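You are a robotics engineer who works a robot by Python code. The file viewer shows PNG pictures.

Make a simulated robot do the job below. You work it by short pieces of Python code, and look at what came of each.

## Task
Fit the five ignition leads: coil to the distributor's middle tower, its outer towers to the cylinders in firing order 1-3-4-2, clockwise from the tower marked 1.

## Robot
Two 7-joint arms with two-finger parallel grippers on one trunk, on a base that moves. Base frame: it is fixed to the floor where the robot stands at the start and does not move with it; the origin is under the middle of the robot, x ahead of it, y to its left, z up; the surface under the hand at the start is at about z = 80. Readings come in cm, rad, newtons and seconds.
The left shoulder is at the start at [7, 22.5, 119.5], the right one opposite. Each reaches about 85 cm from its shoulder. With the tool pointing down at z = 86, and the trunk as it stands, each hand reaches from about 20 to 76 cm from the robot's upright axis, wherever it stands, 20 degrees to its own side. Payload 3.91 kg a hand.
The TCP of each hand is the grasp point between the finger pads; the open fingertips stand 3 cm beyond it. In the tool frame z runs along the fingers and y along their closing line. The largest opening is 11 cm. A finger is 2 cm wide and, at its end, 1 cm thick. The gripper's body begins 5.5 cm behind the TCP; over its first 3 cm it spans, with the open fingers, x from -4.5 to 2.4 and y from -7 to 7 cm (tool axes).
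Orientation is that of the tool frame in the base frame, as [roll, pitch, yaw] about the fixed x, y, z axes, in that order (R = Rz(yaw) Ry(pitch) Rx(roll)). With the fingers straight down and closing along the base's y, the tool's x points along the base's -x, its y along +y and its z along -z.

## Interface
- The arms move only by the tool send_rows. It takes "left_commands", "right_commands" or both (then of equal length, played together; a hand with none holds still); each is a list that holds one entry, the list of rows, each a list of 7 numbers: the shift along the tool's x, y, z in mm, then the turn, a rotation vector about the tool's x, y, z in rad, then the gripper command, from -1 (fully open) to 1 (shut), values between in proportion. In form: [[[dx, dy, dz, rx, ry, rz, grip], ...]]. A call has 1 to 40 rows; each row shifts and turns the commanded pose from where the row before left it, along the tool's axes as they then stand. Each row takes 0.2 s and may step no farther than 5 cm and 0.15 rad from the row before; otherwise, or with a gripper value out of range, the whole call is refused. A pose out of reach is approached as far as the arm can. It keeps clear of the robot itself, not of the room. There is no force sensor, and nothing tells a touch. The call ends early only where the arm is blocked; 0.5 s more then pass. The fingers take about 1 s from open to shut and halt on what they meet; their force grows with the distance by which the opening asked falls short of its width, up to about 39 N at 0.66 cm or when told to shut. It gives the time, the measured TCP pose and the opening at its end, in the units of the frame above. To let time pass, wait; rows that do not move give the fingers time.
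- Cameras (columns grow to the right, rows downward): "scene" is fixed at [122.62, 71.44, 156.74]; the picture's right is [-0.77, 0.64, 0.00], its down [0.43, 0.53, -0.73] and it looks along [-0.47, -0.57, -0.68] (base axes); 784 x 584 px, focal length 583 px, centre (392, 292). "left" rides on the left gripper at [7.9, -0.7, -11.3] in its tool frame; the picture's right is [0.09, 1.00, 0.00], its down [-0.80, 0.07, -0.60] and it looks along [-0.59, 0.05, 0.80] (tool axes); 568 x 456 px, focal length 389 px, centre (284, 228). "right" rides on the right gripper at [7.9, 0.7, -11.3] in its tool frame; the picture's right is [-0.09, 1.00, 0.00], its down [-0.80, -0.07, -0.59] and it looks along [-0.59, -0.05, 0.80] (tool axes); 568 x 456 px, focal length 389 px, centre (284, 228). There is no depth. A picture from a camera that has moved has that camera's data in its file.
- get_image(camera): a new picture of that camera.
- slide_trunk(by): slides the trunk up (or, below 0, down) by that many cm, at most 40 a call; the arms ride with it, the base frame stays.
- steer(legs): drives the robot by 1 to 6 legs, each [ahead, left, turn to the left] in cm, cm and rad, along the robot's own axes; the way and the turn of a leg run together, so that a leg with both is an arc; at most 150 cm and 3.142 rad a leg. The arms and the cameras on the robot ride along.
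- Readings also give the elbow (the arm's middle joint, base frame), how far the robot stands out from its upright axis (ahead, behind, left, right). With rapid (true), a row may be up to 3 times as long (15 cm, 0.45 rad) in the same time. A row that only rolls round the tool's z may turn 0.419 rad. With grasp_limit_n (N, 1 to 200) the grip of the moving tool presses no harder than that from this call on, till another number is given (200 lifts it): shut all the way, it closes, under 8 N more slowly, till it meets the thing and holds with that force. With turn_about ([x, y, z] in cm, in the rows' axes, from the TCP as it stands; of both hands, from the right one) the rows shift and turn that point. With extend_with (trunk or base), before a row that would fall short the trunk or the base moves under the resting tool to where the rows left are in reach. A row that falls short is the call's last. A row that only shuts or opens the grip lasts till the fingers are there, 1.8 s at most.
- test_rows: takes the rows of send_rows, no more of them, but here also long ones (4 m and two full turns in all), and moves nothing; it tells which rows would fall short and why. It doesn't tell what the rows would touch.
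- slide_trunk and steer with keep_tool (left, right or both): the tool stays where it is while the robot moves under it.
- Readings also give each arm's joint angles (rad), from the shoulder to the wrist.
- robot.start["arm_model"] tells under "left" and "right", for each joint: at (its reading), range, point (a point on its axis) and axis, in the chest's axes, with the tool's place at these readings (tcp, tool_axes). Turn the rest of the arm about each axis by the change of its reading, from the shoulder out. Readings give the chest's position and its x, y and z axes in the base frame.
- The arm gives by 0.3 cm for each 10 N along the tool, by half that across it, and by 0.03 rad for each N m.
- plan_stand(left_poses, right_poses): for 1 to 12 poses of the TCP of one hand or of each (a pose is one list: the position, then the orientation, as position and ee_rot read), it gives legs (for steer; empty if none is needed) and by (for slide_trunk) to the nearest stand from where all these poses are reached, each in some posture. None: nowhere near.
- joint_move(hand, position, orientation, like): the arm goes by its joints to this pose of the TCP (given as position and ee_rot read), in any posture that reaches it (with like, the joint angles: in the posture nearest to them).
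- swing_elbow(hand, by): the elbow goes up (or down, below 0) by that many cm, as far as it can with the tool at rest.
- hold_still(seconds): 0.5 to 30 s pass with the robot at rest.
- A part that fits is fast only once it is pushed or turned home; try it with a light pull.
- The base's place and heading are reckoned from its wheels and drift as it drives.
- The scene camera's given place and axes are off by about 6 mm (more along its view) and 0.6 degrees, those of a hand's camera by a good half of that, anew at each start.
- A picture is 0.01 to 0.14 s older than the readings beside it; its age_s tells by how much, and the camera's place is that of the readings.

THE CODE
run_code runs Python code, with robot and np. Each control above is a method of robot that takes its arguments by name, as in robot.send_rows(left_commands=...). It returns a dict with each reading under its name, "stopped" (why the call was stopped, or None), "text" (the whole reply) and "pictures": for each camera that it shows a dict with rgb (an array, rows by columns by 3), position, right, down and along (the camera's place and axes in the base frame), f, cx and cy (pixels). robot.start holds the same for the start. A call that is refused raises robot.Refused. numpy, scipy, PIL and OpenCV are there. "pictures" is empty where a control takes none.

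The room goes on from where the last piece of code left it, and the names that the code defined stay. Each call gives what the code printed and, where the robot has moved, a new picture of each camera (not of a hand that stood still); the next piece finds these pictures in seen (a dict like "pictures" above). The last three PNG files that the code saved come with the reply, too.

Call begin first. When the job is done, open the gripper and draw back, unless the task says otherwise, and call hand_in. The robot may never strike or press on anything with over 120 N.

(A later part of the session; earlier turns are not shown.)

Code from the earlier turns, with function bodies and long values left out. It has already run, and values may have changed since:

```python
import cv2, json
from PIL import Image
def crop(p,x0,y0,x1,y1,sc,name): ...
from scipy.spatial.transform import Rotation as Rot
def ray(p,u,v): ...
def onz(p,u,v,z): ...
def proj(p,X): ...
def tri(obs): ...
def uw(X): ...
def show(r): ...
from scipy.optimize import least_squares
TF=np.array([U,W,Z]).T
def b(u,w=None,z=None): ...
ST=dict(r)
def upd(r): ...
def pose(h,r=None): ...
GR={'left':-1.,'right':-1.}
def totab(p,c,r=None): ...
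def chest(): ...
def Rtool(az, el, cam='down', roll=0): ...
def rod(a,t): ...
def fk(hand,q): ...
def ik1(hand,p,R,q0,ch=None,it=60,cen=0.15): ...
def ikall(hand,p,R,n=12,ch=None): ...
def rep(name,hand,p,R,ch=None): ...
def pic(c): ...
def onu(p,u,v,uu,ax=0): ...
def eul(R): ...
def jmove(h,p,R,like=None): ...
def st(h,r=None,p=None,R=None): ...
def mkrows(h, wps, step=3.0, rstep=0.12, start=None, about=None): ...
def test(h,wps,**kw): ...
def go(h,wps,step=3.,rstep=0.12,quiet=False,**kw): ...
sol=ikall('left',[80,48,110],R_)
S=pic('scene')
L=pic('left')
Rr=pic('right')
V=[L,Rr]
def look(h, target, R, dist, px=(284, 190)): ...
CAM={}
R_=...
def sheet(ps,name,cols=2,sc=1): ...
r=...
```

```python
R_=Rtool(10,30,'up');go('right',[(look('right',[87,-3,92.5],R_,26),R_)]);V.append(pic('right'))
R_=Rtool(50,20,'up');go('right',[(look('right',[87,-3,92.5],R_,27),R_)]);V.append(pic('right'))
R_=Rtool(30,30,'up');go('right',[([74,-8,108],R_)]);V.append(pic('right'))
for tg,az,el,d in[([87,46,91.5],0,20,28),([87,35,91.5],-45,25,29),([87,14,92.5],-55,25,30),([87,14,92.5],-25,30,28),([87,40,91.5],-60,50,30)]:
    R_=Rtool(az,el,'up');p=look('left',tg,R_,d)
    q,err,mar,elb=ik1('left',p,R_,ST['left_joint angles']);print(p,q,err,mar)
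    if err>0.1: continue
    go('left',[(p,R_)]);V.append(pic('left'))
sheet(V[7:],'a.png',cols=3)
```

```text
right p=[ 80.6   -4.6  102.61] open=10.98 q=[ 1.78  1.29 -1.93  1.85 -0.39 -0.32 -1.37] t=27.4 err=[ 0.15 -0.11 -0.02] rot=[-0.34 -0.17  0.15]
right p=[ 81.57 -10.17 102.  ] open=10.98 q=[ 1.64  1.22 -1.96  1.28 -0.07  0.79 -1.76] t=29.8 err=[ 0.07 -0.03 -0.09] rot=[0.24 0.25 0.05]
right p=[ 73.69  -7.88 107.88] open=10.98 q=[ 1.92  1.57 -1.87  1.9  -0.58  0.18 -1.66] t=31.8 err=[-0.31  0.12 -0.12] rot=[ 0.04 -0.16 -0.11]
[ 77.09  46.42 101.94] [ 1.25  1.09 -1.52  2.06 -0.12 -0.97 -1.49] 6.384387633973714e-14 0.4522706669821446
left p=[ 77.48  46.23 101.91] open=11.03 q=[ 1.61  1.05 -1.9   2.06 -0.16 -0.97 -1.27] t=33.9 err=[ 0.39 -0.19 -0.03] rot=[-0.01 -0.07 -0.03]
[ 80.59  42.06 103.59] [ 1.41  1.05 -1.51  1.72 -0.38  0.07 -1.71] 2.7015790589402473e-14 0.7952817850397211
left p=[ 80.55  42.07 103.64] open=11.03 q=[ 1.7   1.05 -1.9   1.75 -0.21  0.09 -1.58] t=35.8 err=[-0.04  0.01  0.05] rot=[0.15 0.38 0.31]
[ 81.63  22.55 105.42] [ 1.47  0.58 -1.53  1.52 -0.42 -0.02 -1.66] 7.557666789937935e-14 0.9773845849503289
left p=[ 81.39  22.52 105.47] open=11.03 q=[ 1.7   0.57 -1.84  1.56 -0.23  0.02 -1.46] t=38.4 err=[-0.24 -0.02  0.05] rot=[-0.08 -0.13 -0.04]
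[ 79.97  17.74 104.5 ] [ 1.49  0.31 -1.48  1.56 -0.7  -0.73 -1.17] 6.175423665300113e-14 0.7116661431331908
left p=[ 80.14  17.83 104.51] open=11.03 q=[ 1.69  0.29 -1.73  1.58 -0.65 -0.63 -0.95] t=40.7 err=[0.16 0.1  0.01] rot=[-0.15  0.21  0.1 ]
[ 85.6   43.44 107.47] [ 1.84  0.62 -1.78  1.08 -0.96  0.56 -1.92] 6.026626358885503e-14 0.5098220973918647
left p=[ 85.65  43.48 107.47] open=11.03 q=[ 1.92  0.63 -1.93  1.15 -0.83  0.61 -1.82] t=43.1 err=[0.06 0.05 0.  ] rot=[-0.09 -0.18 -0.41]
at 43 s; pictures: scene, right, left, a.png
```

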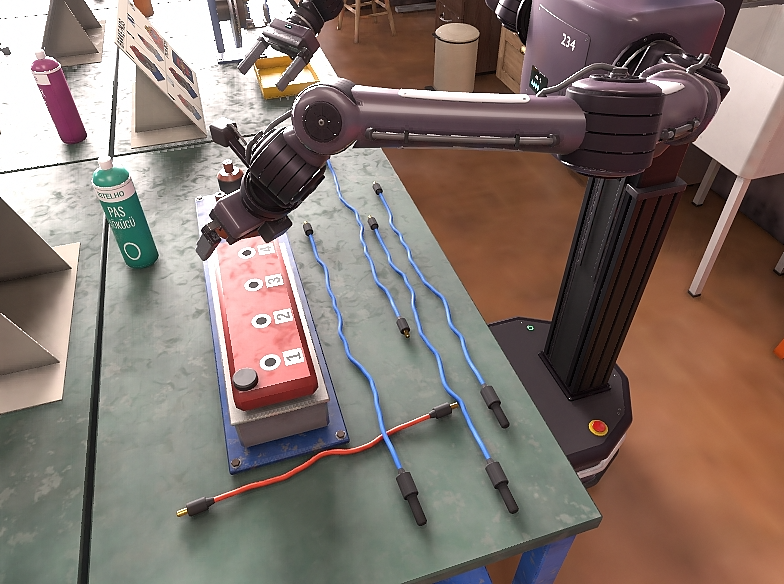

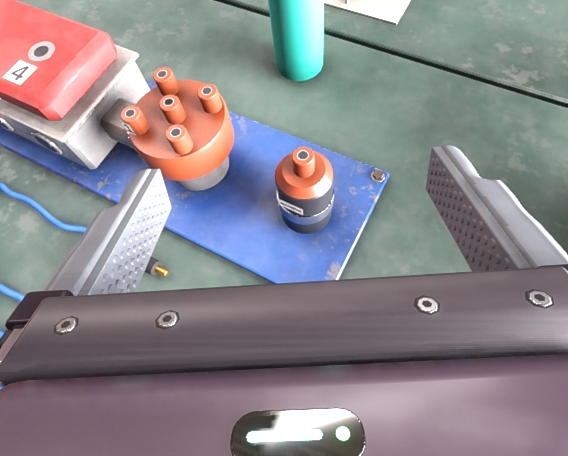

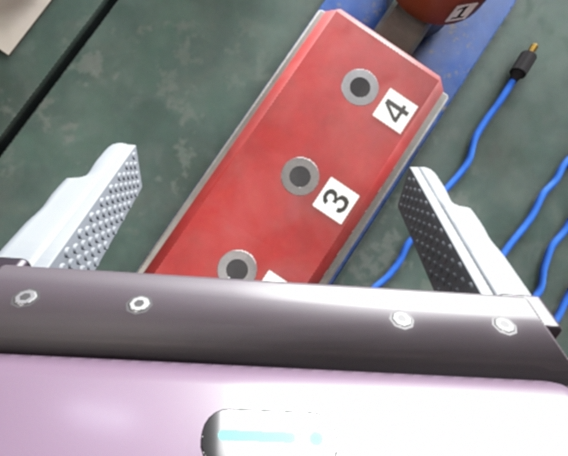

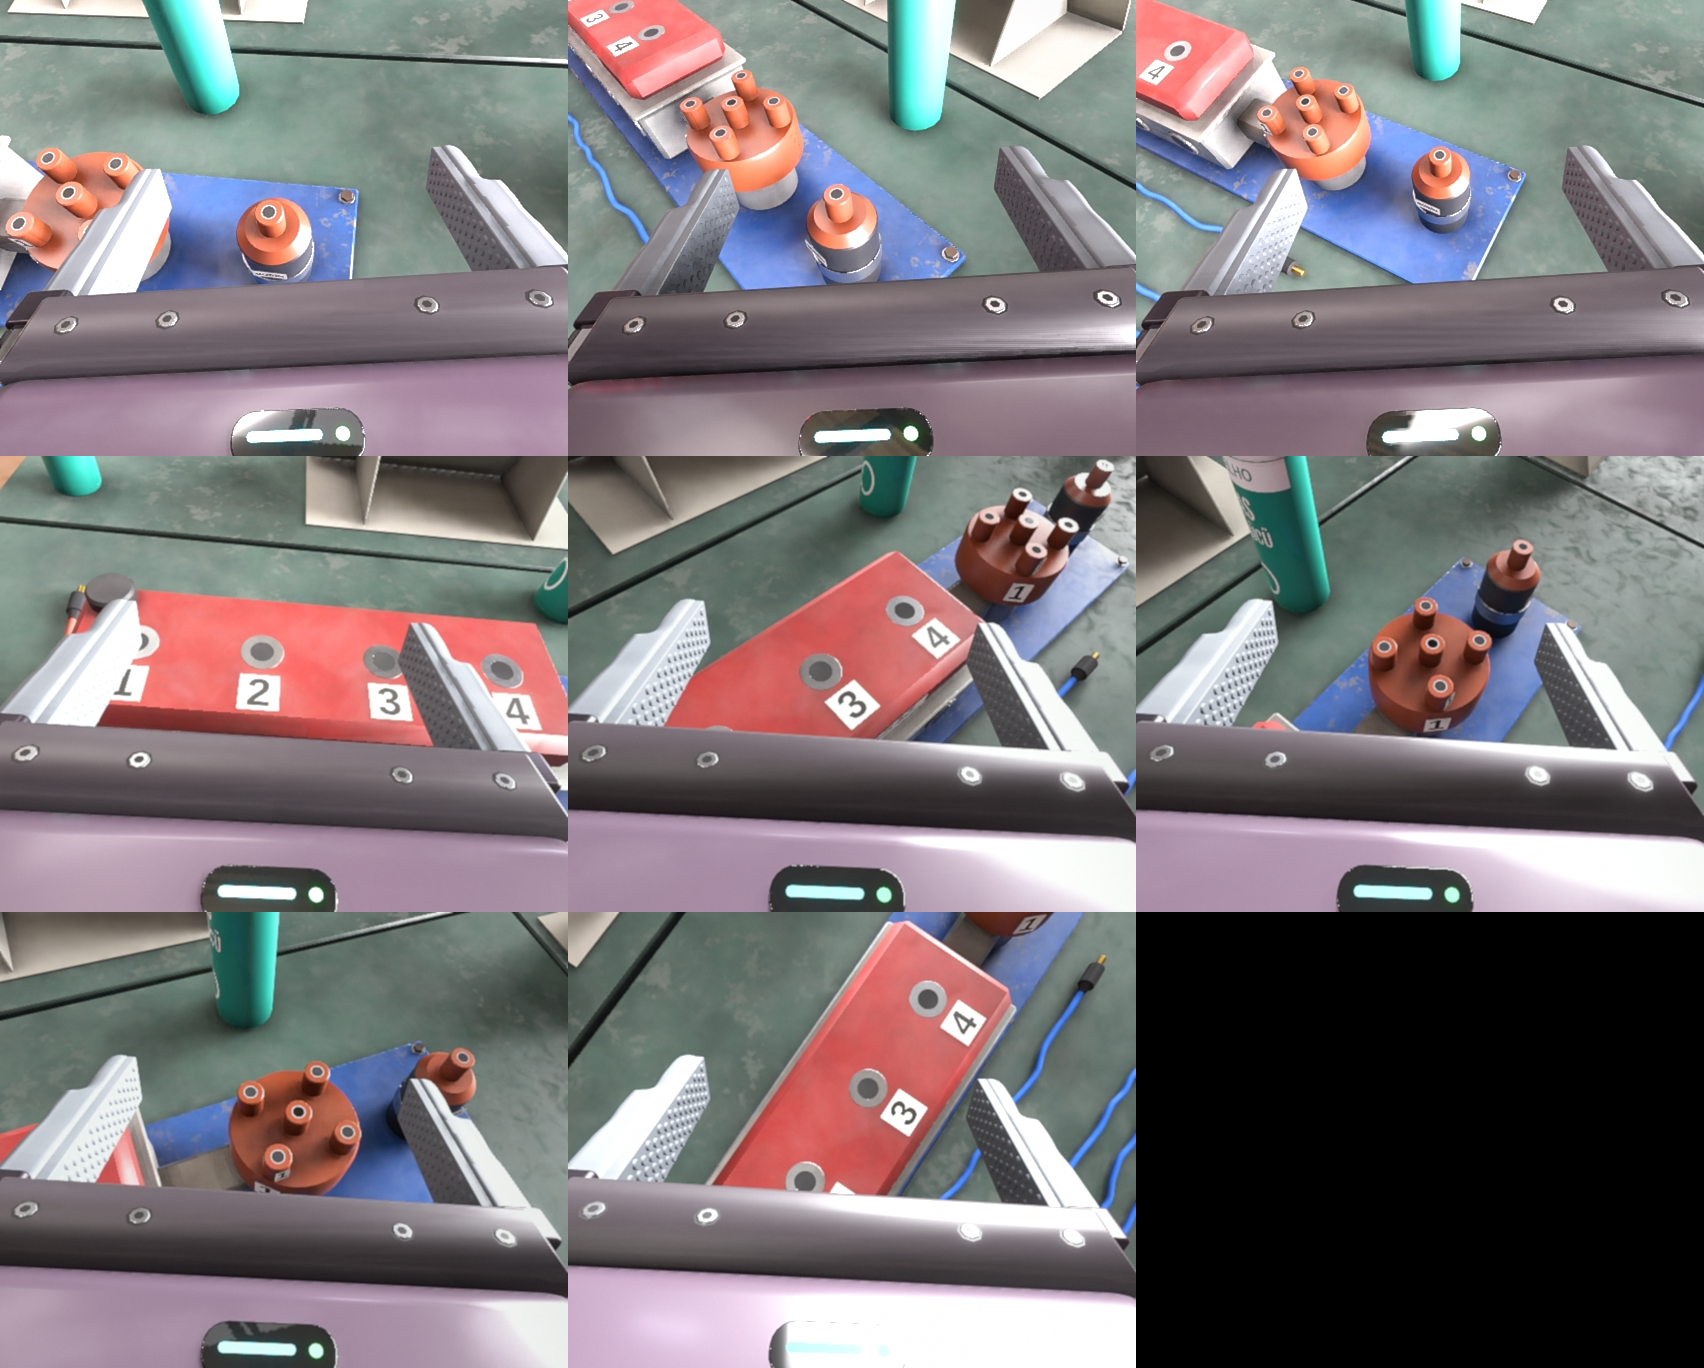

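```python
def darkblob(p,uv,rad,search=None):
    # centre of dark grey disc (radius ~rad px) ringed by light, near uv
    im=p['rgb'].astype(np.float32);k=4
    h=int(rad*2+(search or 10));u0,v0=int(round(uv[0])),int(round(uv[1]))
    if u0<6 or v0<6 or u0>im.shape[1]-6 or v0>im.shape[0]-6: return None
    pad=cv2.copyMakeBorder(im,h,h,h,h,cv2.BORDER_REPLICATE)
    c=pad[v0:v0+2*h+1,u0:u0+2*h+1]
    c=cv2.resize(c,None,fx=k,fy=k,interpolation=cv2.INTER_CUBIC)
    g=c.max(2);best=None
    for th in np.arange(50,235,8):
        n,lab,stt,cen=cv2.connectedComponentsWithStats((g<th).astype(np.uint8))
        for i in range(1,n):
            x,y,w_,h_,a=stt[i]
            if x==0 or y==0 or x+w_>=g.shape[1] or y+h_>=g.shape[0]: continue
            r_=np.sqrt(a/np.pi)/k
            if not 0.6*rad<r_<1.25*rad: continue
            ys,xs=np.nonzero(lab==i);ev=np.linalg.eigvalsh(np.cov(xs,ys));fill=a/(4*np.pi*np.sqrt(ev.prod()))
            if fill<0.97 or ev[1]/ev[0]>4: continue
            q=(cen[i]+0.5)/k-0.5-h+np.array([u0,v0])
            if np.linalg.norm(q-uv)>(search or 10): continue
            m=(lab==i).astype(np.uint8);ring=cv2.dilate(m,np.ones((7,7)))-m;inn=m-cv2.erode(m,np.ones((7,7)))
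            sc=g[ring>0].mean()-g[inn>0].mean()
            if best is None or sc>best[0]: best=(sc,q,r_,np.sqrt(ev[1])*2/k)
    return best
names=['T1','TFL','TFR','TNR','TC','COIL','C1','C2','C3','C4']
g0=dict(T1=tri([(V[1],219,209),(V[3],211,247),(V[4],201,192)])[0],TFL=tri([(V[1],229,148),(V[3],218,185),(V[4],250,144)])[0],TFR=tri([(V[1],291,154),(V[3],292,180),(V[4],308,178)])[0],TNR=tri([(V[1],283,217),(V[3],294,242),(V[4],258,232)])[0],TC=tri([(V[1],255,182),(V[3],254,210),(V[4],254,185)])[0],COIL=tri([(V[7],268,212),(V[8],270,193),(V[9],303,155)])[0],
 C1=tri([(V[0],167,191),(V[2],214,174)])[0],C2=tri([(V[0],271,181),(V[2],298,147),(V[14],237,269)])[0],C3=tri([(V[0],371,173),(V[2],376,121),(V[14],300,176)])[0],C4=tri([(V[0],465,163),(V[2],448,98),(V[14],360,87)])[0])
print(g0)
OBS=[];ims=[]
for i,p in enumerate(V):
    im=p['rgb'].copy()
    for n in names:
        X=g0[n];uv=proj(p,X);d=(X-p['position'])@p['along']
        if uv[1]>285: continue
        rad=(0.75 if n[0]=='C' and n!='COIL' else 0.38)*389/d
        bb=darkblob(p,uv,rad,search=13)
        if bb and bb[0]>8:
            OBS.append((i,n,bb[1],bb[3]*d/389));cv2.drawMarker(im,tuple(int(round(x)) for x in bb[1]),(0,255,0),cv2.MARKER_CROSS,7)
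    ims.append(im[:300])
sheet(ims,'a.png',cols=3)
print(len(OBS))
for n in names: print(n,[round(o[3],2) for o in OBS if o[1]==n])
```

```text
{'T1': array([83.36, 14.98, 91.77]), 'TFL': array([88.74, 14.85, 91.83]), 'TFR': array([88.75,  9.42, 91.73]), 'TNR': array([83.23,  9.5 , 91.84]), 'TC': array([85.95, 12.13, 91.99]), 'COIL': array([85.95, -2.28, 92.04]), 'C1': array([86.13, 55.59, 92.69]), 'C2': array([86.47, 47.11, 91.89]), 'C3': array([86.37, 38.68, 92.17]), 'C4': array([86.37, 30.37, 92.29])}
77
T1 [np.float64(0.42), np.float64(0.43), np.float64(0.42), np.float64(0.42), np.float64(0.42), np.float64(0.45), np.float64(0.42), np.float64(0.41), np.float64(0.41), np.float64(0.41), np.float64(0.41)]
TFL [np.float64(0.42), np.float64(0.41), np.float64(0.42), np.float64(0.41), np.float64(0.42), np.float64(0.41), np.float64(0.44), np.float64(0.39), np.float64(0.39), np.float64(0.4), np.float64(0.4), np.float64(0.41)]
TFR [np.float64(0.41), np.float64(0.4), np.float64(0.41), np.float64(0.42), np.float64(0.41), np.float64(0.43), np.float64(0.41), np.float64(0.4), np.float64(0.39), np.float64(0.39), np.float64(0.4)]
TNR [np.float64(0.41), np.float64(0.41), np.float64(0.41), np.float64(0.41), np.float64(0.41), np.float64(0.42), np.float64(0.4), np.float64(0.39), np.float64(0.41), np.float64(0.41)]
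TC [np.float64(0.4), np.float64(0.4), np.float64(0.41), np.float64(0.4), np.float64(0.4), np.float64(0.43), np.float64(0.39), np.float64(0.38), np.float64(0.42), np.float64(0.38)]
COIL [np.float64(0.41), np.float64(0.4), np.float64(0.4), np.float64(0.39), np.float64(0.4)]
C1 [np.float64(0.78), np.float64(0.79)]
C2 [np.float64(0.79), np.float64(0.78), np.float64(0.82), np.float64(0.81)]
C3 [np.float64(0.79), np.float64(0.81), np.float64(0.84), np.float64(0.82), np.float64(0.78), np.float64(0.79)]
C4 [np.float64(0.78), np.float64(0.8), np.float64(0.91), np.float64(0.86), np.float64(0.78), np.float64(0.79)]
at 43 s; pictures: a.png
```

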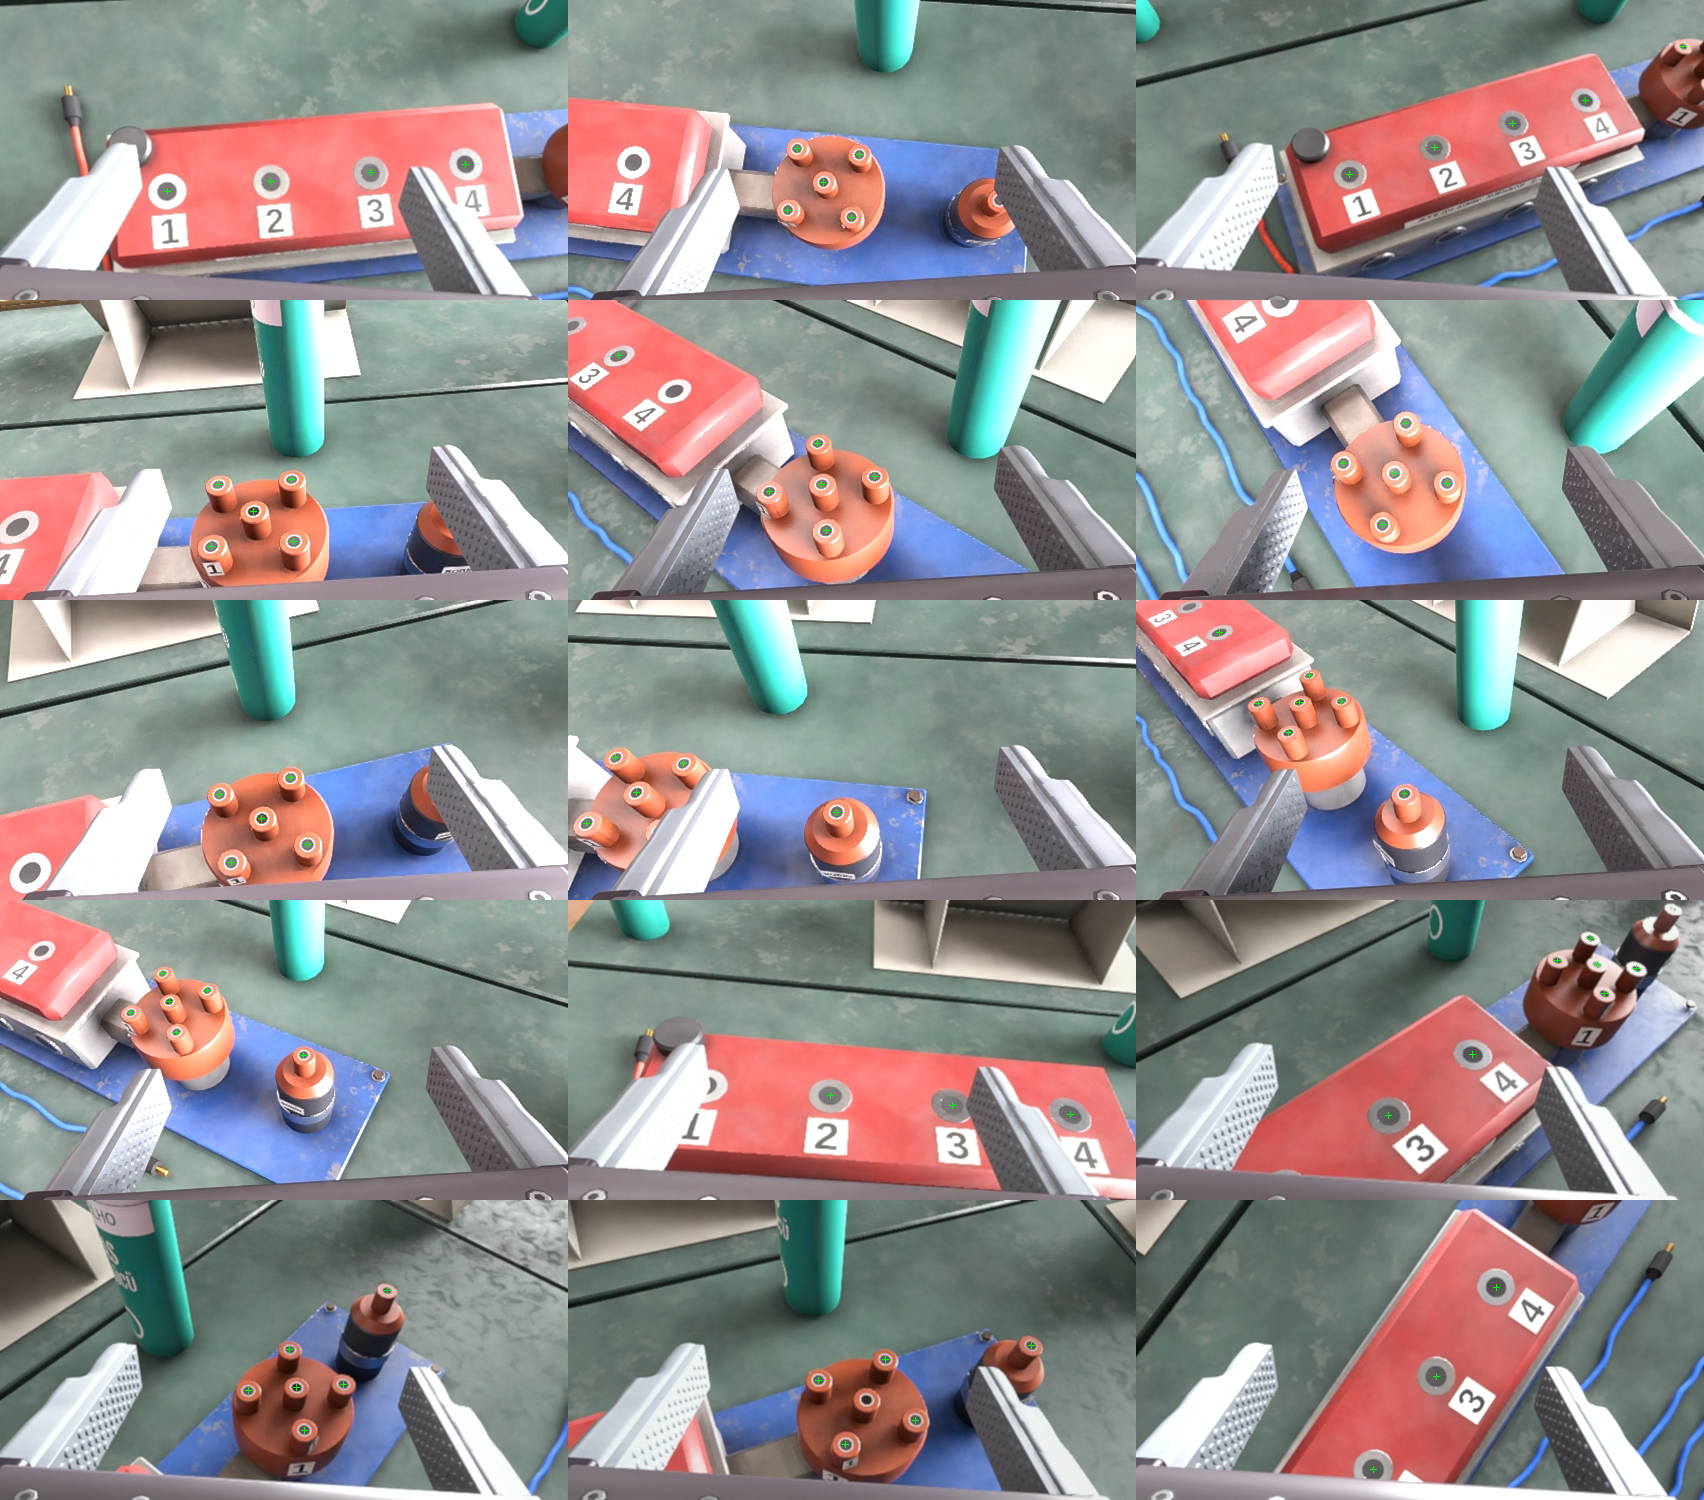

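```python
def camR(p): 
    return Rot.from_matrix(np.array([p['right'],p['down'],p['along']]).T).as_matrix()
def BA(V,OBS,names,g0,sp=0.06,sr=0.002,usek=True):
    nV=len(V);Rs=[camR(p) for p in V]
    def unpack(x):
        pts=x[:3*len(names)].reshape(-1,3);k=3*len(names)
        m={'left':x[k:k+6],'right':x[k+6:k+12]};kk=x[k+12:k+14];dv=x[k+14:].reshape(nV,6);return pts,m,kk,dv
    def res(x,full=False):
        pts,m,kk,dv=unpack(x);out=[];cs=[]
        for i,p in enumerate(V):
            mm=m[p['name']]
            cs.append((p['position']+Rs[i]@mm[:3]+dv[i,:3],Rs[i]@Rot.from_rotvec(mm[3:]+dv[i,3:]).as_matrix()))
        for i,n,uv,_ in OBS:
            o,Rc=cs[i];d=Rc.T@(pts[names.index(n)]-o);xy=d[:2]/d[2]
            xy=xy*(1+kk[0]*(xy@xy)+kk[1])
            out+=list((np.array([283.5,227.5])+389.4*xy-uv)/0.3)
        if full: return np.array(out).reshape(-1,2)*0.3
        return np.r_[out,dv[:,:3].ravel()/sp,dv[:,3:].ravel()/sr,m['left'][:3]/.3,m['right'][:3]/.3,m['left'][3:]/.006,m['right'][3:]/.006,kk/(np.array([.1,.01]) if usek else 1e-6)]
    x0=np.r_[np.array([g0[n] for n in names]).ravel(),np.zeros(14+6*nV)]
    so=least_squares(res,x0,loss='soft_l1');pts,m,kk,dv=unpack(so.x)
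    cov=np.linalg.inv(so.jac.T@so.jac);sd=unpack(np.sqrt(np.diag(cov)))
    print('rms',res(so.x,True).std(),'k',kk*100,sd[2]*100)
    for h in m: print(h,m[h][:3],np.degrees(m[h][3:]),'sd',sd[1][h][:3],np.degrees(sd[1][h][3:]))
    print('dv',dv[:,:3].std(0),np.degrees(dv[:,3:].std(0)))
    for n,p_,s_ in zip(names,pts,sd[0]): print(n,p_,s_)
    return dict(zip(names,pts)),m,kk,dv
H,MC,kk,dv=BA(V,OBS,names,g0)
H,MC,kk,dv=BA(V,OBS,names,g0,usek=False)
for i,p in enumerate(V):
    pp,RR=p['pose'];print(p['name'],RR.T@(p['position']-pp),dv[i,:3],np.degrees(dv[i,3:]), np.degrees(Rot.from_matrix(RR.T@camR(p)).as_rotvec()))
```

```text
rms 0.056845055387337896 k [-0.06 -0.58] [0.41 0.6 ]
left [ 0.37 -0.05 -0.1 ] [-0.12  0.14  0.1 ] sd [0.13 0.13 0.17] [0.2  0.21 0.13]
right [-0.43 -0.09 -0.11] [ 0.13 -0.22 -0.1 ] sd [0.12 0.13 0.18] [0.2  0.19 0.13]
dv [0.02 0.03 0.02] [0.05 0.04 0.02]
T1 [83.2  15.43 92.24] [0.06 0.07 0.14]
TFL [88.61 15.39 92.25] [0.06 0.07 0.14]
TFR [88.57  9.98 92.25] [0.06 0.07 0.14]
TNR [83.16 10.02 92.25] [0.06 0.07 0.14]
TC [85.89 12.71 92.24] [0.06 0.07 0.14]
COIL [85.77 -1.81 92.28] [0.07 0.08 0.14]
C1 [86.15 55.26 92.29] [0.12 0.1  0.22]
C2 [86.1  46.77 92.28] [0.09 0.09 0.16]
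C3 [86.04 38.28 92.28] [0.08 0.08 0.16]
C4 [86.   29.77 92.25] [0.07 0.07 0.15]
rms 0.05844086565719005 k [-0. -0.] [0. 0.]
left [ 0.33 -0.01 -0.21] [-0.04  0.23  0.1 ] sd [0.12 0.12 0.14] [0.18 0.17 0.13]
right [-0.41 -0.06 -0.22] [ 0.19 -0.27 -0.1 ] sd [0.11 0.12 0.15] [0.19 0.18 0.13]
dv [0.02 0.03 0.02] [0.05 0.04 0.02]
T1 [83.2  15.43 92.22] [0.06 0.07 0.14]
TFL [88.61 15.39 92.22] [0.06 0.07 0.14]
TFR [88.56  9.99 92.23] [0.06 0.07 0.14]
TNR [83.16 10.03 92.22] [0.06 0.07 0.14]
TC [85.89 12.71 92.22] [0.06 0.07 0.14]
COIL [85.77 -1.79 92.25] [0.07 0.08 0.14]
C1 [86.14 55.23 92.26] [0.12 0.1  0.22]
C2 [86.1  46.75 92.25] [0.09 0.08 0.16]
C3 [86.04 38.27 92.24] [0.08 0.07 0.16]
C4 [86.01 29.75 92.21] [0.07 0.07 0.15]
left [  7.96  -0.8  -11.11] [-0.03 -0.01  0.02] [-0.04  0.05  0.04] [-29.46 -27.16  81.76]
right [  7.86   0.83 -11.44] [0.04 0.02 0.01] [ 0.11 -0.04 -0.01] [-27.59 -30.1   91.5 ]
left [  8.01  -0.93 -11.29] [-0.01  0.01 -0.02] [-0.04 -0.03 -0.03] [-29.47 -26.93  81.94]
right [  7.81   0.77 -11.39] [-0.02 -0.03  0.01] [ 0.    0.04 -0.  ] [-27.63 -30.2   91.39]
right [  7.93   0.95 -11.44] [-0.03  0.1  -0.02] [-0.05 -0.1  -0.02] [-27.58 -30.08  91.51]
right [  7.98   0.87 -11.36] [ 0.02  0.01 -0.  ] [0.03 0.03 0.01] [-27.64 -30.3   91.45]
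right [  8.03   0.81 -11.2 ] [-0.03 -0.01 -0.03] [-0.07  0.04  0.01] [-27.62 -30.2   91.5 ]
right [  7.84   0.87 -11.32] [-0.    0.01  0.02] [ 0.   -0.02  0.02] [-27.61 -30.02  91.6 ]
right [  7.83   0.73 -11.34] [-0.01 -0.04 -0.03] [-0.06  0.04  0.01] [-27.55 -30.12  91.56]
right [  7.89   0.89 -11.35] [0.01 0.01 0.03] [ 0.07 -0.03 -0.02] [-27.69 -30.16  91.43]
left [  7.87  -0.73 -11.24] [ 0.03 -0.02 -0.04] [-0.    0.    0.02] [-29.39 -26.99  81.87]
left [  7.79  -0.78 -11.21] [0.   0.02 0.01] [ 0.   -0.    0.04] [-29.39 -26.89  81.89]
left [  7.83  -0.9  -11.25] [ 0.01 -0.01  0.01] [ 0.01 -0.    0.01] [-29.48 -26.93  81.88]
left [  7.91  -0.65 -11.23] [ 0.01  0.   -0.  ] [ 0.01 -0.01 -0.02] [-29.5  -26.91  81.98]
left [  7.84  -0.67 -11.33] [ 0.   -0.03  0.04] [ 0.06  0.02 -0.03] [-29.39 -26.95  81.87]
at 43 s; pictures: none, as the robot has not moved
```

```python
H,MC,kk,dv=BA(V,OBS,names,g0,sp=0.015,sr=0.0004,usek=True)
H,MC,kk,dv=BA(V,OBS,names,g0,sp=0.015,sr=0.0004,usek=False)
NOM={}
for h in('left','right'):
    ps=[p for p in V if p['name']==h]
    t=np.mean([p['pose'][1].T@(p['position']-p['pose'][0]) for p in ps],0)
    Rm=Rot.from_matrix([p['pose'][1].T@camR(p) for p in ps]).mean().as_matrix()
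    NOM[h]=(t,Rm);print(h,t,np.round(Rm.T,4).tolist())
```

```text
rms 0.11924322983042332 k [-0.01 -0.58] [0.33 0.54]
left [ 0.41 -0.15 -0.19] [-0.22  0.08  0.14] sd [0.08 0.08 0.15] [0.15 0.15 0.07]
right [-0.35 -0.06 -0.15] [ 0.24 -0.36 -0.07] sd [0.08 0.08 0.15] [0.14 0.13 0.07]
dv [0.03 0.03 0.02] [0.02 0.02 0.  ]
T1 [83.21 15.42 92.29] [0.02 0.03 0.06]
TFL [88.61 15.38 92.3 ] [0.03 0.03 0.06]
TFR [88.57  9.97 92.29] [0.03 0.03 0.06]
TNR [83.16 10.01 92.29] [0.02 0.03 0.06]
TC [85.89 12.7  92.29] [0.03 0.03 0.06]
COIL [85.77 -1.83 92.3 ] [0.03 0.03 0.07]
C1 [86.16 55.24 92.45] [0.06 0.05 0.14]
C2 [86.12 46.77 92.38] [0.04 0.03 0.07]
C3 [86.04 38.28 92.4 ] [0.03 0.03 0.07]
C4 [86.   29.78 92.34] [0.03 0.03 0.07]
rms 0.12341241964981246 k [-0. -0.] [0. 0.]
left [ 0.37 -0.11 -0.33] [-0.14  0.15  0.15] sd [0.06 0.07 0.08] [0.12 0.11 0.06]
right [-0.33 -0.02 -0.29] [ 0.32 -0.4  -0.09] sd [0.07 0.07 0.08] [0.12 0.12 0.07]
dv [0.03 0.03 0.02] [0.02 0.02 0.  ]
T1 [83.2  15.42 92.29] [0.03 0.03 0.06]
TFL [88.61 15.38 92.3 ] [0.03 0.03 0.06]
TFR [88.57  9.97 92.29] [0.03 0.03 0.06]
TNR [83.16 10.01 92.28] [0.02 0.03 0.06]
TC [85.89 12.7  92.28] [0.03 0.03 0.06]
COIL [85.77 -1.83 92.3 ] [0.03 0.03 0.07]
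C1 [86.15 55.22 92.45] [0.06 0.04 0.14]
C2 [86.12 46.76 92.37] [0.04 0.03 0.07]
C3 [86.04 38.28 92.39] [0.04 0.03 0.07]
C4 [86.   29.77 92.33] [0.03 0.03 0.07]
left [  7.89  -0.78 -11.24] [[0.0873, 0.9962, -0.0001], [-0.8012, 0.0701, -0.5943], [-0.592, 0.052, 0.8043]]
right [  7.9    0.84 -11.35] [[-0.0879, 0.9961, -0.0001], [-0.801, -0.0707, -0.5945], [-0.5922, -0.0522, 0.8041]]
at 43 s; pictures: none, as the robot has not moved
```

```python
H,MC,kk,dv=BA(V,OBS,names,g0,sp=0.035,sr=0.0008,usek=False)
NOM={'left':(np.array([7.9,-0.74,-11.3]),NOM['left'][1]),'right':(np.array([7.9,0.74,-11.3]),NOM['right'][1])}
def corr(p):
    p=dict(p);h=p['name']
    if h=='scene' or p.get('corr'): return p
    Rc=camR(p);Rt=Rc@NOM[h][1].T
    p['tool']=(p['position']-Rt@NOM[h][0],Rt)
    p['position']=p['position']+Rc@MC[h][:3];Rc=Rc@Rot.from_rotvec(MC[h][3:]).as_matrix()
    p['right'],p['down'],p['along']=Rc.T;p['cx']=283.5;p['cy']=227.5;p['corr']=True
    return p
def pic(c):
    r=robot.get_image(camera=c);return corr(totab(r['pictures'][c],c))
def tpose(h): return pic(h)['tool']
VC=[corr(p) for p in V]
def Rpick(az,th):
    # connector tip heading az (deg); tool leans th deg toward the tip; camera on the cable side
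    return Rtool(az,90-th,'down')
def ikpath(h,wps,n=8,q0=None,start=None,ch=None):
    q=np.array(q0 if q0 is not None else ST[h+'_joint angles']);p0,R0=start or pose(h)
    for wp in wps:
        p1,R1=np.array(wp[0],float),wp[1];rv=Rot.from_matrix(R0.T@R1).as_rotvec();worst=0;mm=9
        for i in range(1,n+1):
            q,err,mar,el=ik1(h,p0+(p1-p0)*i/n,R0@Rot.from_rotvec(rv*i/n).as_matrix(),q,ch=ch,it=25,cen=0.08);worst=max(worst,err);mm=min(mm,mar)
        print('  ',p1,q,'err',round(worst,2),'mar',round(mm,2),'elbow',el);p0,R0=p1,R1
    return q
for az,th in[(90,20),(90,10),(90,0)]:
    rep(f'{az} {th}','left',[72,73,83],Rpick(az,th))
rep('R1','left',[63,62,83],Rpick(180,20))
rep('R1','right',[63,62,83],Rpick(180,20))
rep('R2','left',[101,67,83],Rpick(0,30))
```

```text
rms 0.08156505641682946 k [-0. -0.] [0. 0.]
left [ 0.36 -0.06 -0.3 ] [-0.07  0.18  0.14] sd [0.08 0.09 0.11] [0.15 0.13 0.09]
right [-0.38 -0.05 -0.29] [ 0.24 -0.33 -0.08] sd [0.09 0.1  0.11] [0.16 0.15 0.09]
dv [0.03 0.03 0.02] [0.02 0.02 0.01]
T1 [83.2  15.43 92.28] [0.04 0.04 0.1 ]
TFL [88.6  15.39 92.29] [0.04 0.04 0.1 ]
TFR [88.56  9.99 92.29] [0.04 0.04 0.1 ]
TNR [83.16 10.02 92.29] [0.04 0.04 0.1 ]
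TC [85.88 12.71 92.28] [0.04 0.04 0.1 ]
COIL [85.76 -1.81 92.31] [0.04 0.05 0.1 ]
C1 [86.15 55.23 92.38] [0.08 0.06 0.17]
C2 [86.11 46.76 92.34] [0.06 0.05 0.11]
C3 [86.04 38.28 92.34] [0.05 0.05 0.11]
C4 [86.   29.77 92.3 ] [0.05 0.05 0.1 ]
90 20 left
    [ 0.46  0.37  0.15  1.29 -0.46 -1.73  1.74] 0.28 [37.46 60.82 95.47]
    [ 0.47  0.42 -0.12  1.27  0.56 -1.73  0.94] 0.28 [37.57 61.6  95.92]
    [ 1.63  0.75 -2.16  1.09 -1.23 -0.04 -2.76] 0.24 [ 46.55  68.76 119.88]
90 10 left
    [ 1.55 -0.1   1.94  1.09  1.08  0.24 -1.04] 0.3 [ 53.42  48.28 118.15]
    [ 0.56  0.29  0.42  1.16 -0.84 -1.77  1.9 ] 0.24 [40.24 58.8  96.41]
    [ 0.55  0.36 -0.03  1.16  0.85 -1.77  0.57] 0.23 [39.82 60.06 96.65]
90 0 left
    [ 0.54  0.25  0.34  1.2   0.14 -1.8   1.01] 0.21 [39.98 57.78 95.85]
    [ 0.6   0.23  0.55  1.14 -0.62 -1.81  1.6 ] 0.2 [41.25 57.34 96.63]
    [ 1.68  0.81 -2.26  1.   -1.08  0.38 -2.88] 0.12 [ 45.25  70.21 120.69]
R1 left
    [ 1.71 -0.22  2.22  1.33  1.16  0.59  0.49] 0.18 [ 52.93  44.65 122.48]
    [ 1.67  0.73 -2.18  1.26 -1.38  0.41 -1.11] 0.08 [ 46.82  68.39 120.77]
R1 right
R2 left
at 43 s; pictures: none, as the robot has not moved
```

```python
c,C=chest()
def best(h,p,R,dz,q0=None):
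    q,err,mar,el=ik1(h,p,R,q0 if q0 is not None else [1.6,0.8,-1.8,1.4,-0.8,0,-1.6],ch=(c+[0,0,dz],C));return f"{q} e{err:.1f} m{mar:.2f} el{el}"
for dz in(0,6,12):
    print('dz',dz)
    print(' Ab',best('left',[72,71,83],Rpick(90,20),dz,[1.63,0.75,-2.16,1.09,-1.23,-0.04,-2.76]))
    print(' Ab2',best('left',[70,50,83],Rpick(90,20),dz,[1.63,0.75,-2.16,1.09,-1.23,-0.04,-2.76]))
    print(' R1',best('left',[64,62,83],Rpick(180,20),dz))
    print(' At',best('right',[72,10,83],Rpick(-90,20),dz))
    print(' Dt',best('right',[55,0,83],Rpick(-90,20),dz))
    print(' C1',best('left',[84,55,96],Rtool(0,20,'up'),dz))
    print(' TFL',best('left',[87,17,95],Rtool(-50,20,'up'),dz))
    print(' TFR',best('right',[87,9,95],Rtool(30,20,'up'),dz))
```

```text
dz 0
 Ab [ 1.63  0.73 -2.14  1.12 -1.25 -0.05 -2.72] e0.0 m0.22 el[ 46.91  68.32 119.9 ]
 Ab2 [ 1.68  0.36 -2.19  1.33 -1.32  0.04 -2.18] e0.0 m0.14 el[ 52.07  58.44 121.66]
 R1 [ 1.66  0.7  -2.19  1.2  -1.39  0.43 -1.13] e0.0 m0.08 el[ 47.51  67.52 120.64]
 At [ 1.66  0.15 -2.2   1.14 -1.33  0.14 -2.16] e0.0 m0.13 el[ 53.3    1.65 120.92]
 Dt [ 1.76  0.71 -2.23  1.99 -1.36 -0.19 -1.89] e0.0 m0.11 el[ 46.9  -13.91 122.77]
 C1 [ 1.1   1.07 -1.47  1.72  0.04 -0.64 -1.64] e0.0 m0.79 el[ 37.86  74.97 112.51]
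 TFL [ 1.25  0.28 -1.56  1.11 -0.14 -0.02 -1.82] e0.0 m0.68 el[ 51.35  55.82 110.37]
 TFR [ 1.16  0.9  -1.48  1.48 -0.08 -0.09 -1.79] e0.0 m1.03 el[ 41.88 -17.78 111.53]
dz 6
 Ab [ 1.48  0.67 -2.13  0.99 -1.14 -0.06 -2.74] e0.0 m0.27 el[ 47.84  66.79 122.29]
 Ab2 [ 1.5   0.34 -2.11  1.18 -1.29 -0.08 -2.25] e0.0 m0.17 el[ 52.16  57.81 122.43]
 R1 [ 1.47  0.65 -2.09  1.05 -1.35  0.36 -1.18] e0.0 m0.12 el[ 48.16  66.29 122.08]
 At [ 1.47  0.13 -2.12  0.97 -1.32  0.01 -2.25] e0.0 m0.15 el[ 53.13   2.45 121.48]
 Dt [ 1.52  0.71 -2.13  1.85 -1.33 -0.34 -1.96] e0.0 m0.13 el[ 47.13 -13.77 123.25]
 C1 [ 0.99  1.   -1.51  1.6   0.21 -0.59 -1.72] e0.0 m0.91 el[ 38.54  73.68 115.88]
 TFL [ 1.16  0.21 -1.6   0.96 -0.05  0.05 -1.87] e0.0 m0.61 el[ 50.7   53.8  113.66]
 TFR [ 1.06  0.83 -1.51  1.36  0.04 -0.03 -1.83] e0.0 m1.05 el[ 42.39 -16.27 115.04]
dz 12
 Ab [ 1.34  0.56 -2.16  0.8  -1.03 -0.01 -2.75] e0.0 m0.25 el[ 48.77  64.04 124.37]
 Ab2 [ 1.32  0.29 -2.02  0.98 -1.24 -0.18 -2.36] e0.0 m0.22 el[ 51.55  56.28 123.35]
 R1 [ 1.28  0.55 -2.    0.81 -1.31  0.31 -1.28] e0.0 m0.16 el[ 48.61  63.71 123.22]
 At [ 1.28  0.06 -2.03  0.72 -1.28 -0.1  -2.38] e0.0 m0.19 el[ 51.98   4.53 122.13]
 Dt [ 1.29  0.7  -2.01  1.68 -1.28 -0.47 -2.08] e0.0 m0.18 el[ 46.36 -13.28 123.86]
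 C1 [ 0.9   0.9  -1.53  1.45  0.34 -0.52 -1.77] e0.0 m1.03 el[ 39.3   71.79 119.  ]
 TFL [ 1.07  0.1  -1.64  0.74  0.04  0.16 -1.9 ] e0.0 m0.50 el[ 49.71  50.48 117.  ]
 TFR [ 0.98  0.73 -1.55  1.19  0.15  0.04 -1.86] e0.0 m1.02 el[ 43.03 -14.03 118.34]
at 43 s; pictures: none, as the robot has not moved
```

```python
go('left',[([72,62,106],Rtool(-80,75,'up')),([70,69,96],Rtool(-90,75,'up'))]);La=pic('left')
go('left',[([71,73,92],Rpick(90,0))]);Lb=pic('left')
go('left',[([71.5,72,88],Rpick(90,20))]);Lc=pic('left')
sheet([La,Lb,Lc],'a.png',cols=2,sc=1.5)
```

```text
left p=[69.82 68.83 96.33] open=11.03 q=[ 2.13  0.93 -2.45  1.27 -1.18  0.68 -2.83] t=46.2 err=[-0.18 -0.17  0.33] rot=[0.1  0.09 0.14]
left p=[71.12 73.16 91.76] open=11.03 q=[ 2.01  0.86 -2.44  1.19 -1.18  0.44 -2.84] t=47.3 err=[ 0.12  0.16 -0.24] rot=[ 0.23  0.15 -0.01]
left p=[71.47 71.8  87.86] open=11.03 q=[ 1.91  0.73 -2.42  1.28 -1.21  0.1  -2.63] t=48.3 err=[-0.03 -0.2  -0.14] rot=[-0.23 -0.14  0.34]
at 48 s; pictures: scene, left, a.png
```

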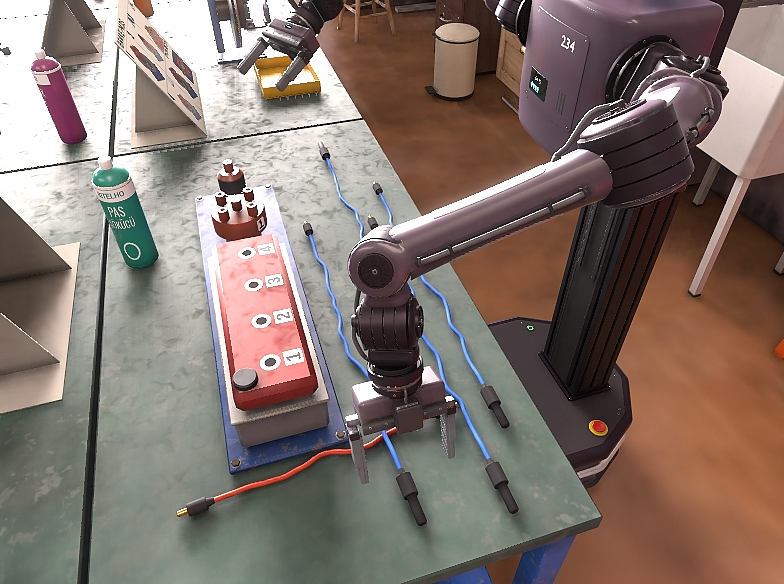

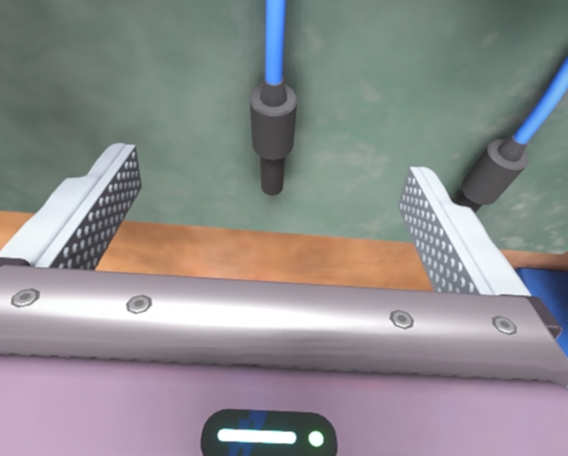

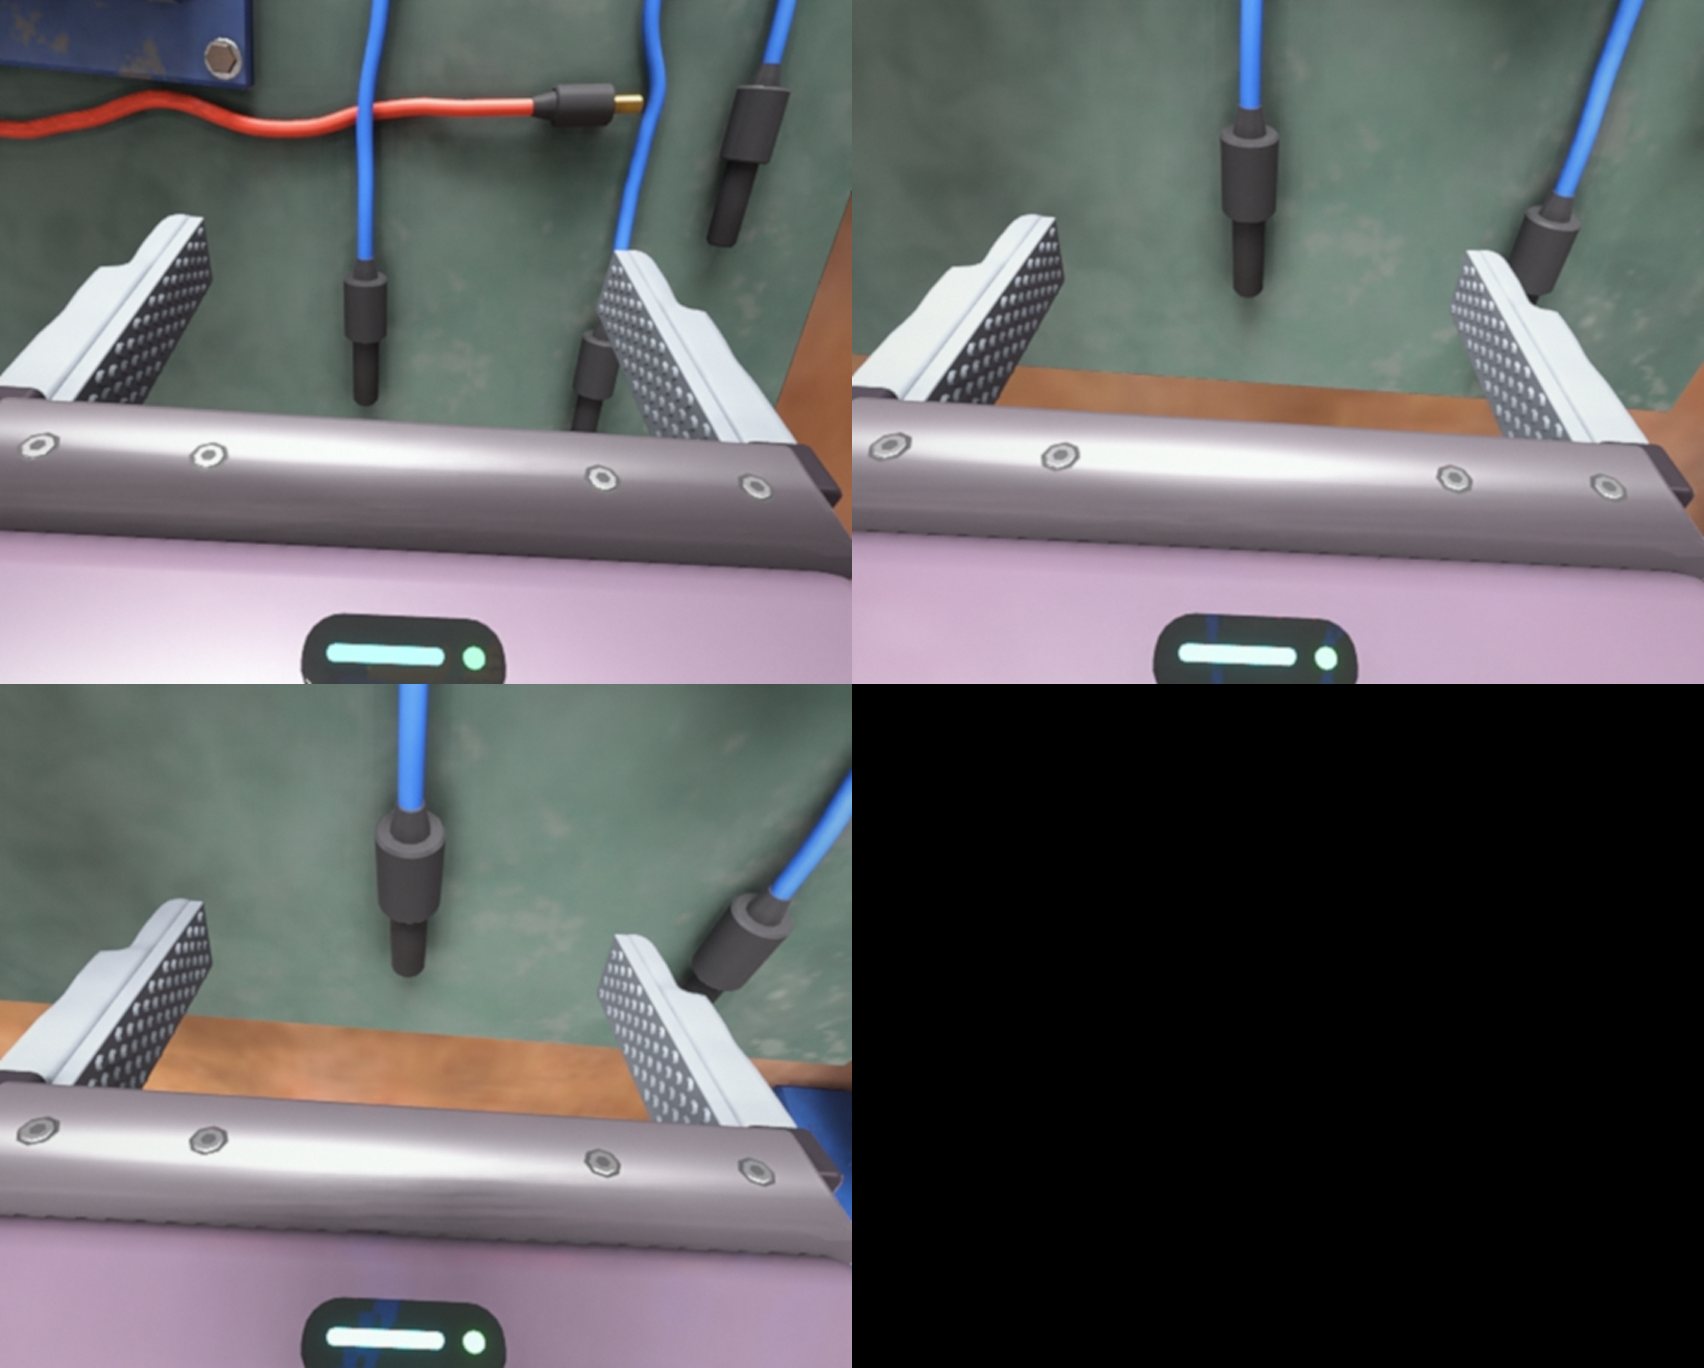

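```python
from scipy.ndimage import map_coordinates
def projN(p,X):
    d=np.asarray(X,float)-p['position'];z=d@p['along']
    return np.stack([p['cx']+p['f']*(d@p['right'])/z,p['cy']+p['f']*(d@p['down'])/z],-1)
# connector frame: origin at the body's front face (shoulder), axis a toward the tip
DIM={'boot':dict(rb=1.1,lb=3.4,rp=0.65,lp=4.0,lc=0.9,rc0=0.58,rc1=0.4),'term':dict(rb=0.9,lb=2.6,rp=0.35,lp=1.3,lc=0.9,rc0=0.58,rc1=0.4)}
def parts(D): return [(-D['lb']-D['lc'],D['rc1'],-D['lb'],D['rc0']),(-D['lb'],D['rb'],0,D['rb']),(0,D['rp'],D['lp'],D['rp'])]
def basis(a):
    e=np.cross(a,[0.3,0.5,0.81]);e/=np.linalg.norm(e);return e,np.cross(a,e)
TH=np.linspace(0,2*np.pi,48,endpoint=False)
def hulls(p,o,a,D):
    e1,e2=basis(a);circ=np.outer(np.cos(TH),e1)+np.outer(np.sin(TH),e2);out=[]
    for s0,r0,s1,r1 in parts(D):
        q=projN(p,np.vstack([o+a*s0+circ*r0,o+a*s1+circ*r1]))
        out.append(cv2.convexHull(q.astype(np.float32))[:,0])
    return out
def sil(p,o,a,D,n=14):
    # list of (part, kind, param) samples on outer silhouette
    sm=[]
    for k in(1,2):
        for side in(1,-1):
            for t in np.linspace(0.06,0.94,n): sm.append((k,'s',side,t))
        for end in(0,1):
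            for t in np.linspace(-1.2,1.2,9): sm.append((k,'e',end,t))
    return sm
def silpts(p,o,a,D,sm):
    P=parts(D);v=p['position']-o;v=v-a*(v@a);dist=np.linalg.norm(v);v/=dist;s_=np.cross(a,v);X=[];N=[]
    vis=(p['position']-o)@a
    for k,kind,i,t in sm:
        s0,r0,s1,r1=P[k]
        if kind=='s':
            c=r0/dist;nn=v*c+i*s_*np.sqrt(1-c*c);X.append(o+a*(s0+(s1-s0)*t)+nn*r0);N.append(a)
        else:
            ss=(s0,s1)[i];sg=(-1,1)[i];facing=(vis-ss)*sg>0
            vv=-v if facing else v
            X.append(o+a*ss+r0*(vv*np.cos(t)+s_*np.sin(t)));N.append(-vv*np.sin(t)+s_*np.cos(t))
    X=np.array(X);q=projN(p,X);tg=projN(p,X+0.01*np.array(N))-q
    nr=np.stack([tg[:,1],-tg[:,0]],1);nr/=np.linalg.norm(nr,axis=1)[:,None]+1e-12
    cen=np.array([projN(p,o+a*(P[k][0]+P[k][2])/2) for k,_,_,_ in sm]);nr*=np.sign(((q-cen)*nr).sum(1))[:,None]
    return q,nr
def azel(a): return np.degrees([np.arctan2(a[1],a[0]),np.arcsin(a[2])])
def dirv(az,el): az,el=np.radians([az,el]);return np.array([np.cos(az)*np.cos(el),np.sin(az)*np.cos(el),np.sin(el)])
def fitconn(ps,o,a,kind,free=(),prior=None,rngs=(6,4,3,2,2),masks=None,verbose=True):
    D=dict(DIM[kind]);o=np.array(o,float);a=np.array(a,float)/np.linalg.norm(a)
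    ims=[cv2.GaussianBlur(np.sqrt(p['rgb'].astype(np.float32)),(0,0),0.6) for p in ps]
    for rg in rngs:
        data=[]
        for ip,(p,im) in enumerate(zip(ps,ims)):
            sm=sil(p,o,a,D);q,nr=silpts(p,o,a,D,sm);hs=hulls(p,o,a,D);keep=[];tgt=[]
            ts=np.arange(-rg-1,rg+1.01,0.25)
            for j,(sj,qq,nn) in enumerate(zip(sm,q,nr)):
                if not(3<qq[0]<im.shape[1]-4 and 3<qq[1]<im.shape[0]-4): continue
                t=qq+nn*1.5
                if any(cv2.pointPolygonTest(h_,(float(t[0]),float(t[1])),True)>-0.7 for k_,h_ in enumerate(hs) if k_!=sj[0]): continue
                if masks and masks[ip] is not None and masks[ip][int(qq[1]),int(qq[0])]: continue
                pts=qq+np.outer(ts,nn);pr=np.stack([map_coordinates(im[...,c],[pts[:,1],pts[:,0]],order=1) for c in range(3)],1)
                d=pr[8:]-pr[:-8];gm=np.sqrt((d.mean(1))**2+6*((d-d.mean(1,keepdims=True))**2).sum(1));tt=ts[4:-4]
                gw=gm*np.exp(-0.5*(tt/(rg*1.0))**2);i=gw.argmax()
                if gm[i]<0.35 or i in(0,len(gm)-1): continue
                keep.append(j);tgt.append(qq+nn*tt[i])
            data.append((p,[sm[j] for j in keep],np.array(tgt),nr[keep]))
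        e1,e2=basis(a)
        def un(x):
            aa=a+e1*x[3]+e2*x[4];DD=dict(D)
            for i,k in enumerate(free): DD[k]=D[k]+x[5+i]
            return o+x[:3],aa/np.linalg.norm(aa),DD
        def res(x):
            oo,aa,DD=un(x);out=[]
            for p,sm,tgt,nr in data:
                if len(sm): out+=list(((silpts(p,oo,aa,DD,sm)[0]-tgt)*nr).sum(1))
            out+=list(x*0.3)
            if prior: out+=list(prior(oo,aa))
            return np.array(out)
        so=least_squares(res,np.zeros(5+len(free)),loss='soft_l1',f_scale=0.6,max_nfev=15);o,a,D=un(so.x)
    if verbose: print('o',o,'a',a,'azel',azel(a),{k:round(D[k],2) for k in free},'n',[len(d[1]) for d in data],'med',round(np.median(abs(so.fun)),2))
    return o,a,D
def overlay(ps,o,a,kind,name='a.png',half=75,sc=4,extra=None,D=None,cols=3):
    D=D or DIM[kind];ims=[]
    for p in ps:
        c=projN(p,o+a*(D['lp']-D['lb'])/2);x0,y0=int(c[0]-half),int(c[1]-half)
        M=np.array([[sc,0,-x0*sc],[0,sc,-y0*sc]],float)
        im=cv2.warpAffine(p['rgb'],M,(2*half*sc,2*half*sc),flags=cv2.INTER_CUBIC)
        im=(255*(im/255.)**0.75).astype(np.uint8)
        for h_ in hulls(p,o,a,D): cv2.polylines(im,[np.round((h_-[x0,y0])*sc).astype(np.int32)],True,(255,255,0),1)
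        for X in (extra or []):
            X=np.atleast_2d(X);q=np.round((projN(p,X)-[x0,y0])*sc).astype(np.int32)
            if len(X)==1: cv2.drawMarker(im,tuple(int(t) for t in q[0]),(0,255,0),cv2.MARKER_CROSS,12)
            else: cv2.polylines(im,[q],True,(0,255,0),1)
        ims.append(im)
    sheet(ims,name,cols=min(cols,len(ims)))
tip=tri([(La,244,266),(Lb,264,192),(Lc,272,188)]);bk=tri([(La,243,175),(Lb,265,73),(Lc,274,85)]);print(tip,bk)
a=tip[0]-bk[0];a/=np.linalg.norm(a)
o,a,D=fitconn([La,Lb,Lc],tip[0]-a*4,a,'boot',free=('rb','lb','rp','lp'),rngs=(8,6,4,3,2,2))
overlay([La,Lb,Lc],o,a,'boot',D=D)
```

```text
(array([71.55, 78.72, 81.06]), array([0.05, 0.09, 0.05])) (array([71.93, 70.94, 81.73]), array([0.08, 0.09, 0.02]))
o [71.78 74.79 81.24] a [-0.05  0.99 -0.11] azel [92.67 -6.07] {'rb': np.float64(1.08), 'lb': np.float64(3.02), 'rp': np.float64(0.68), 'lp': np.float64(4.03)} n [73, 72, 69] med 0.5
at 48 s; pictures: a.png
```

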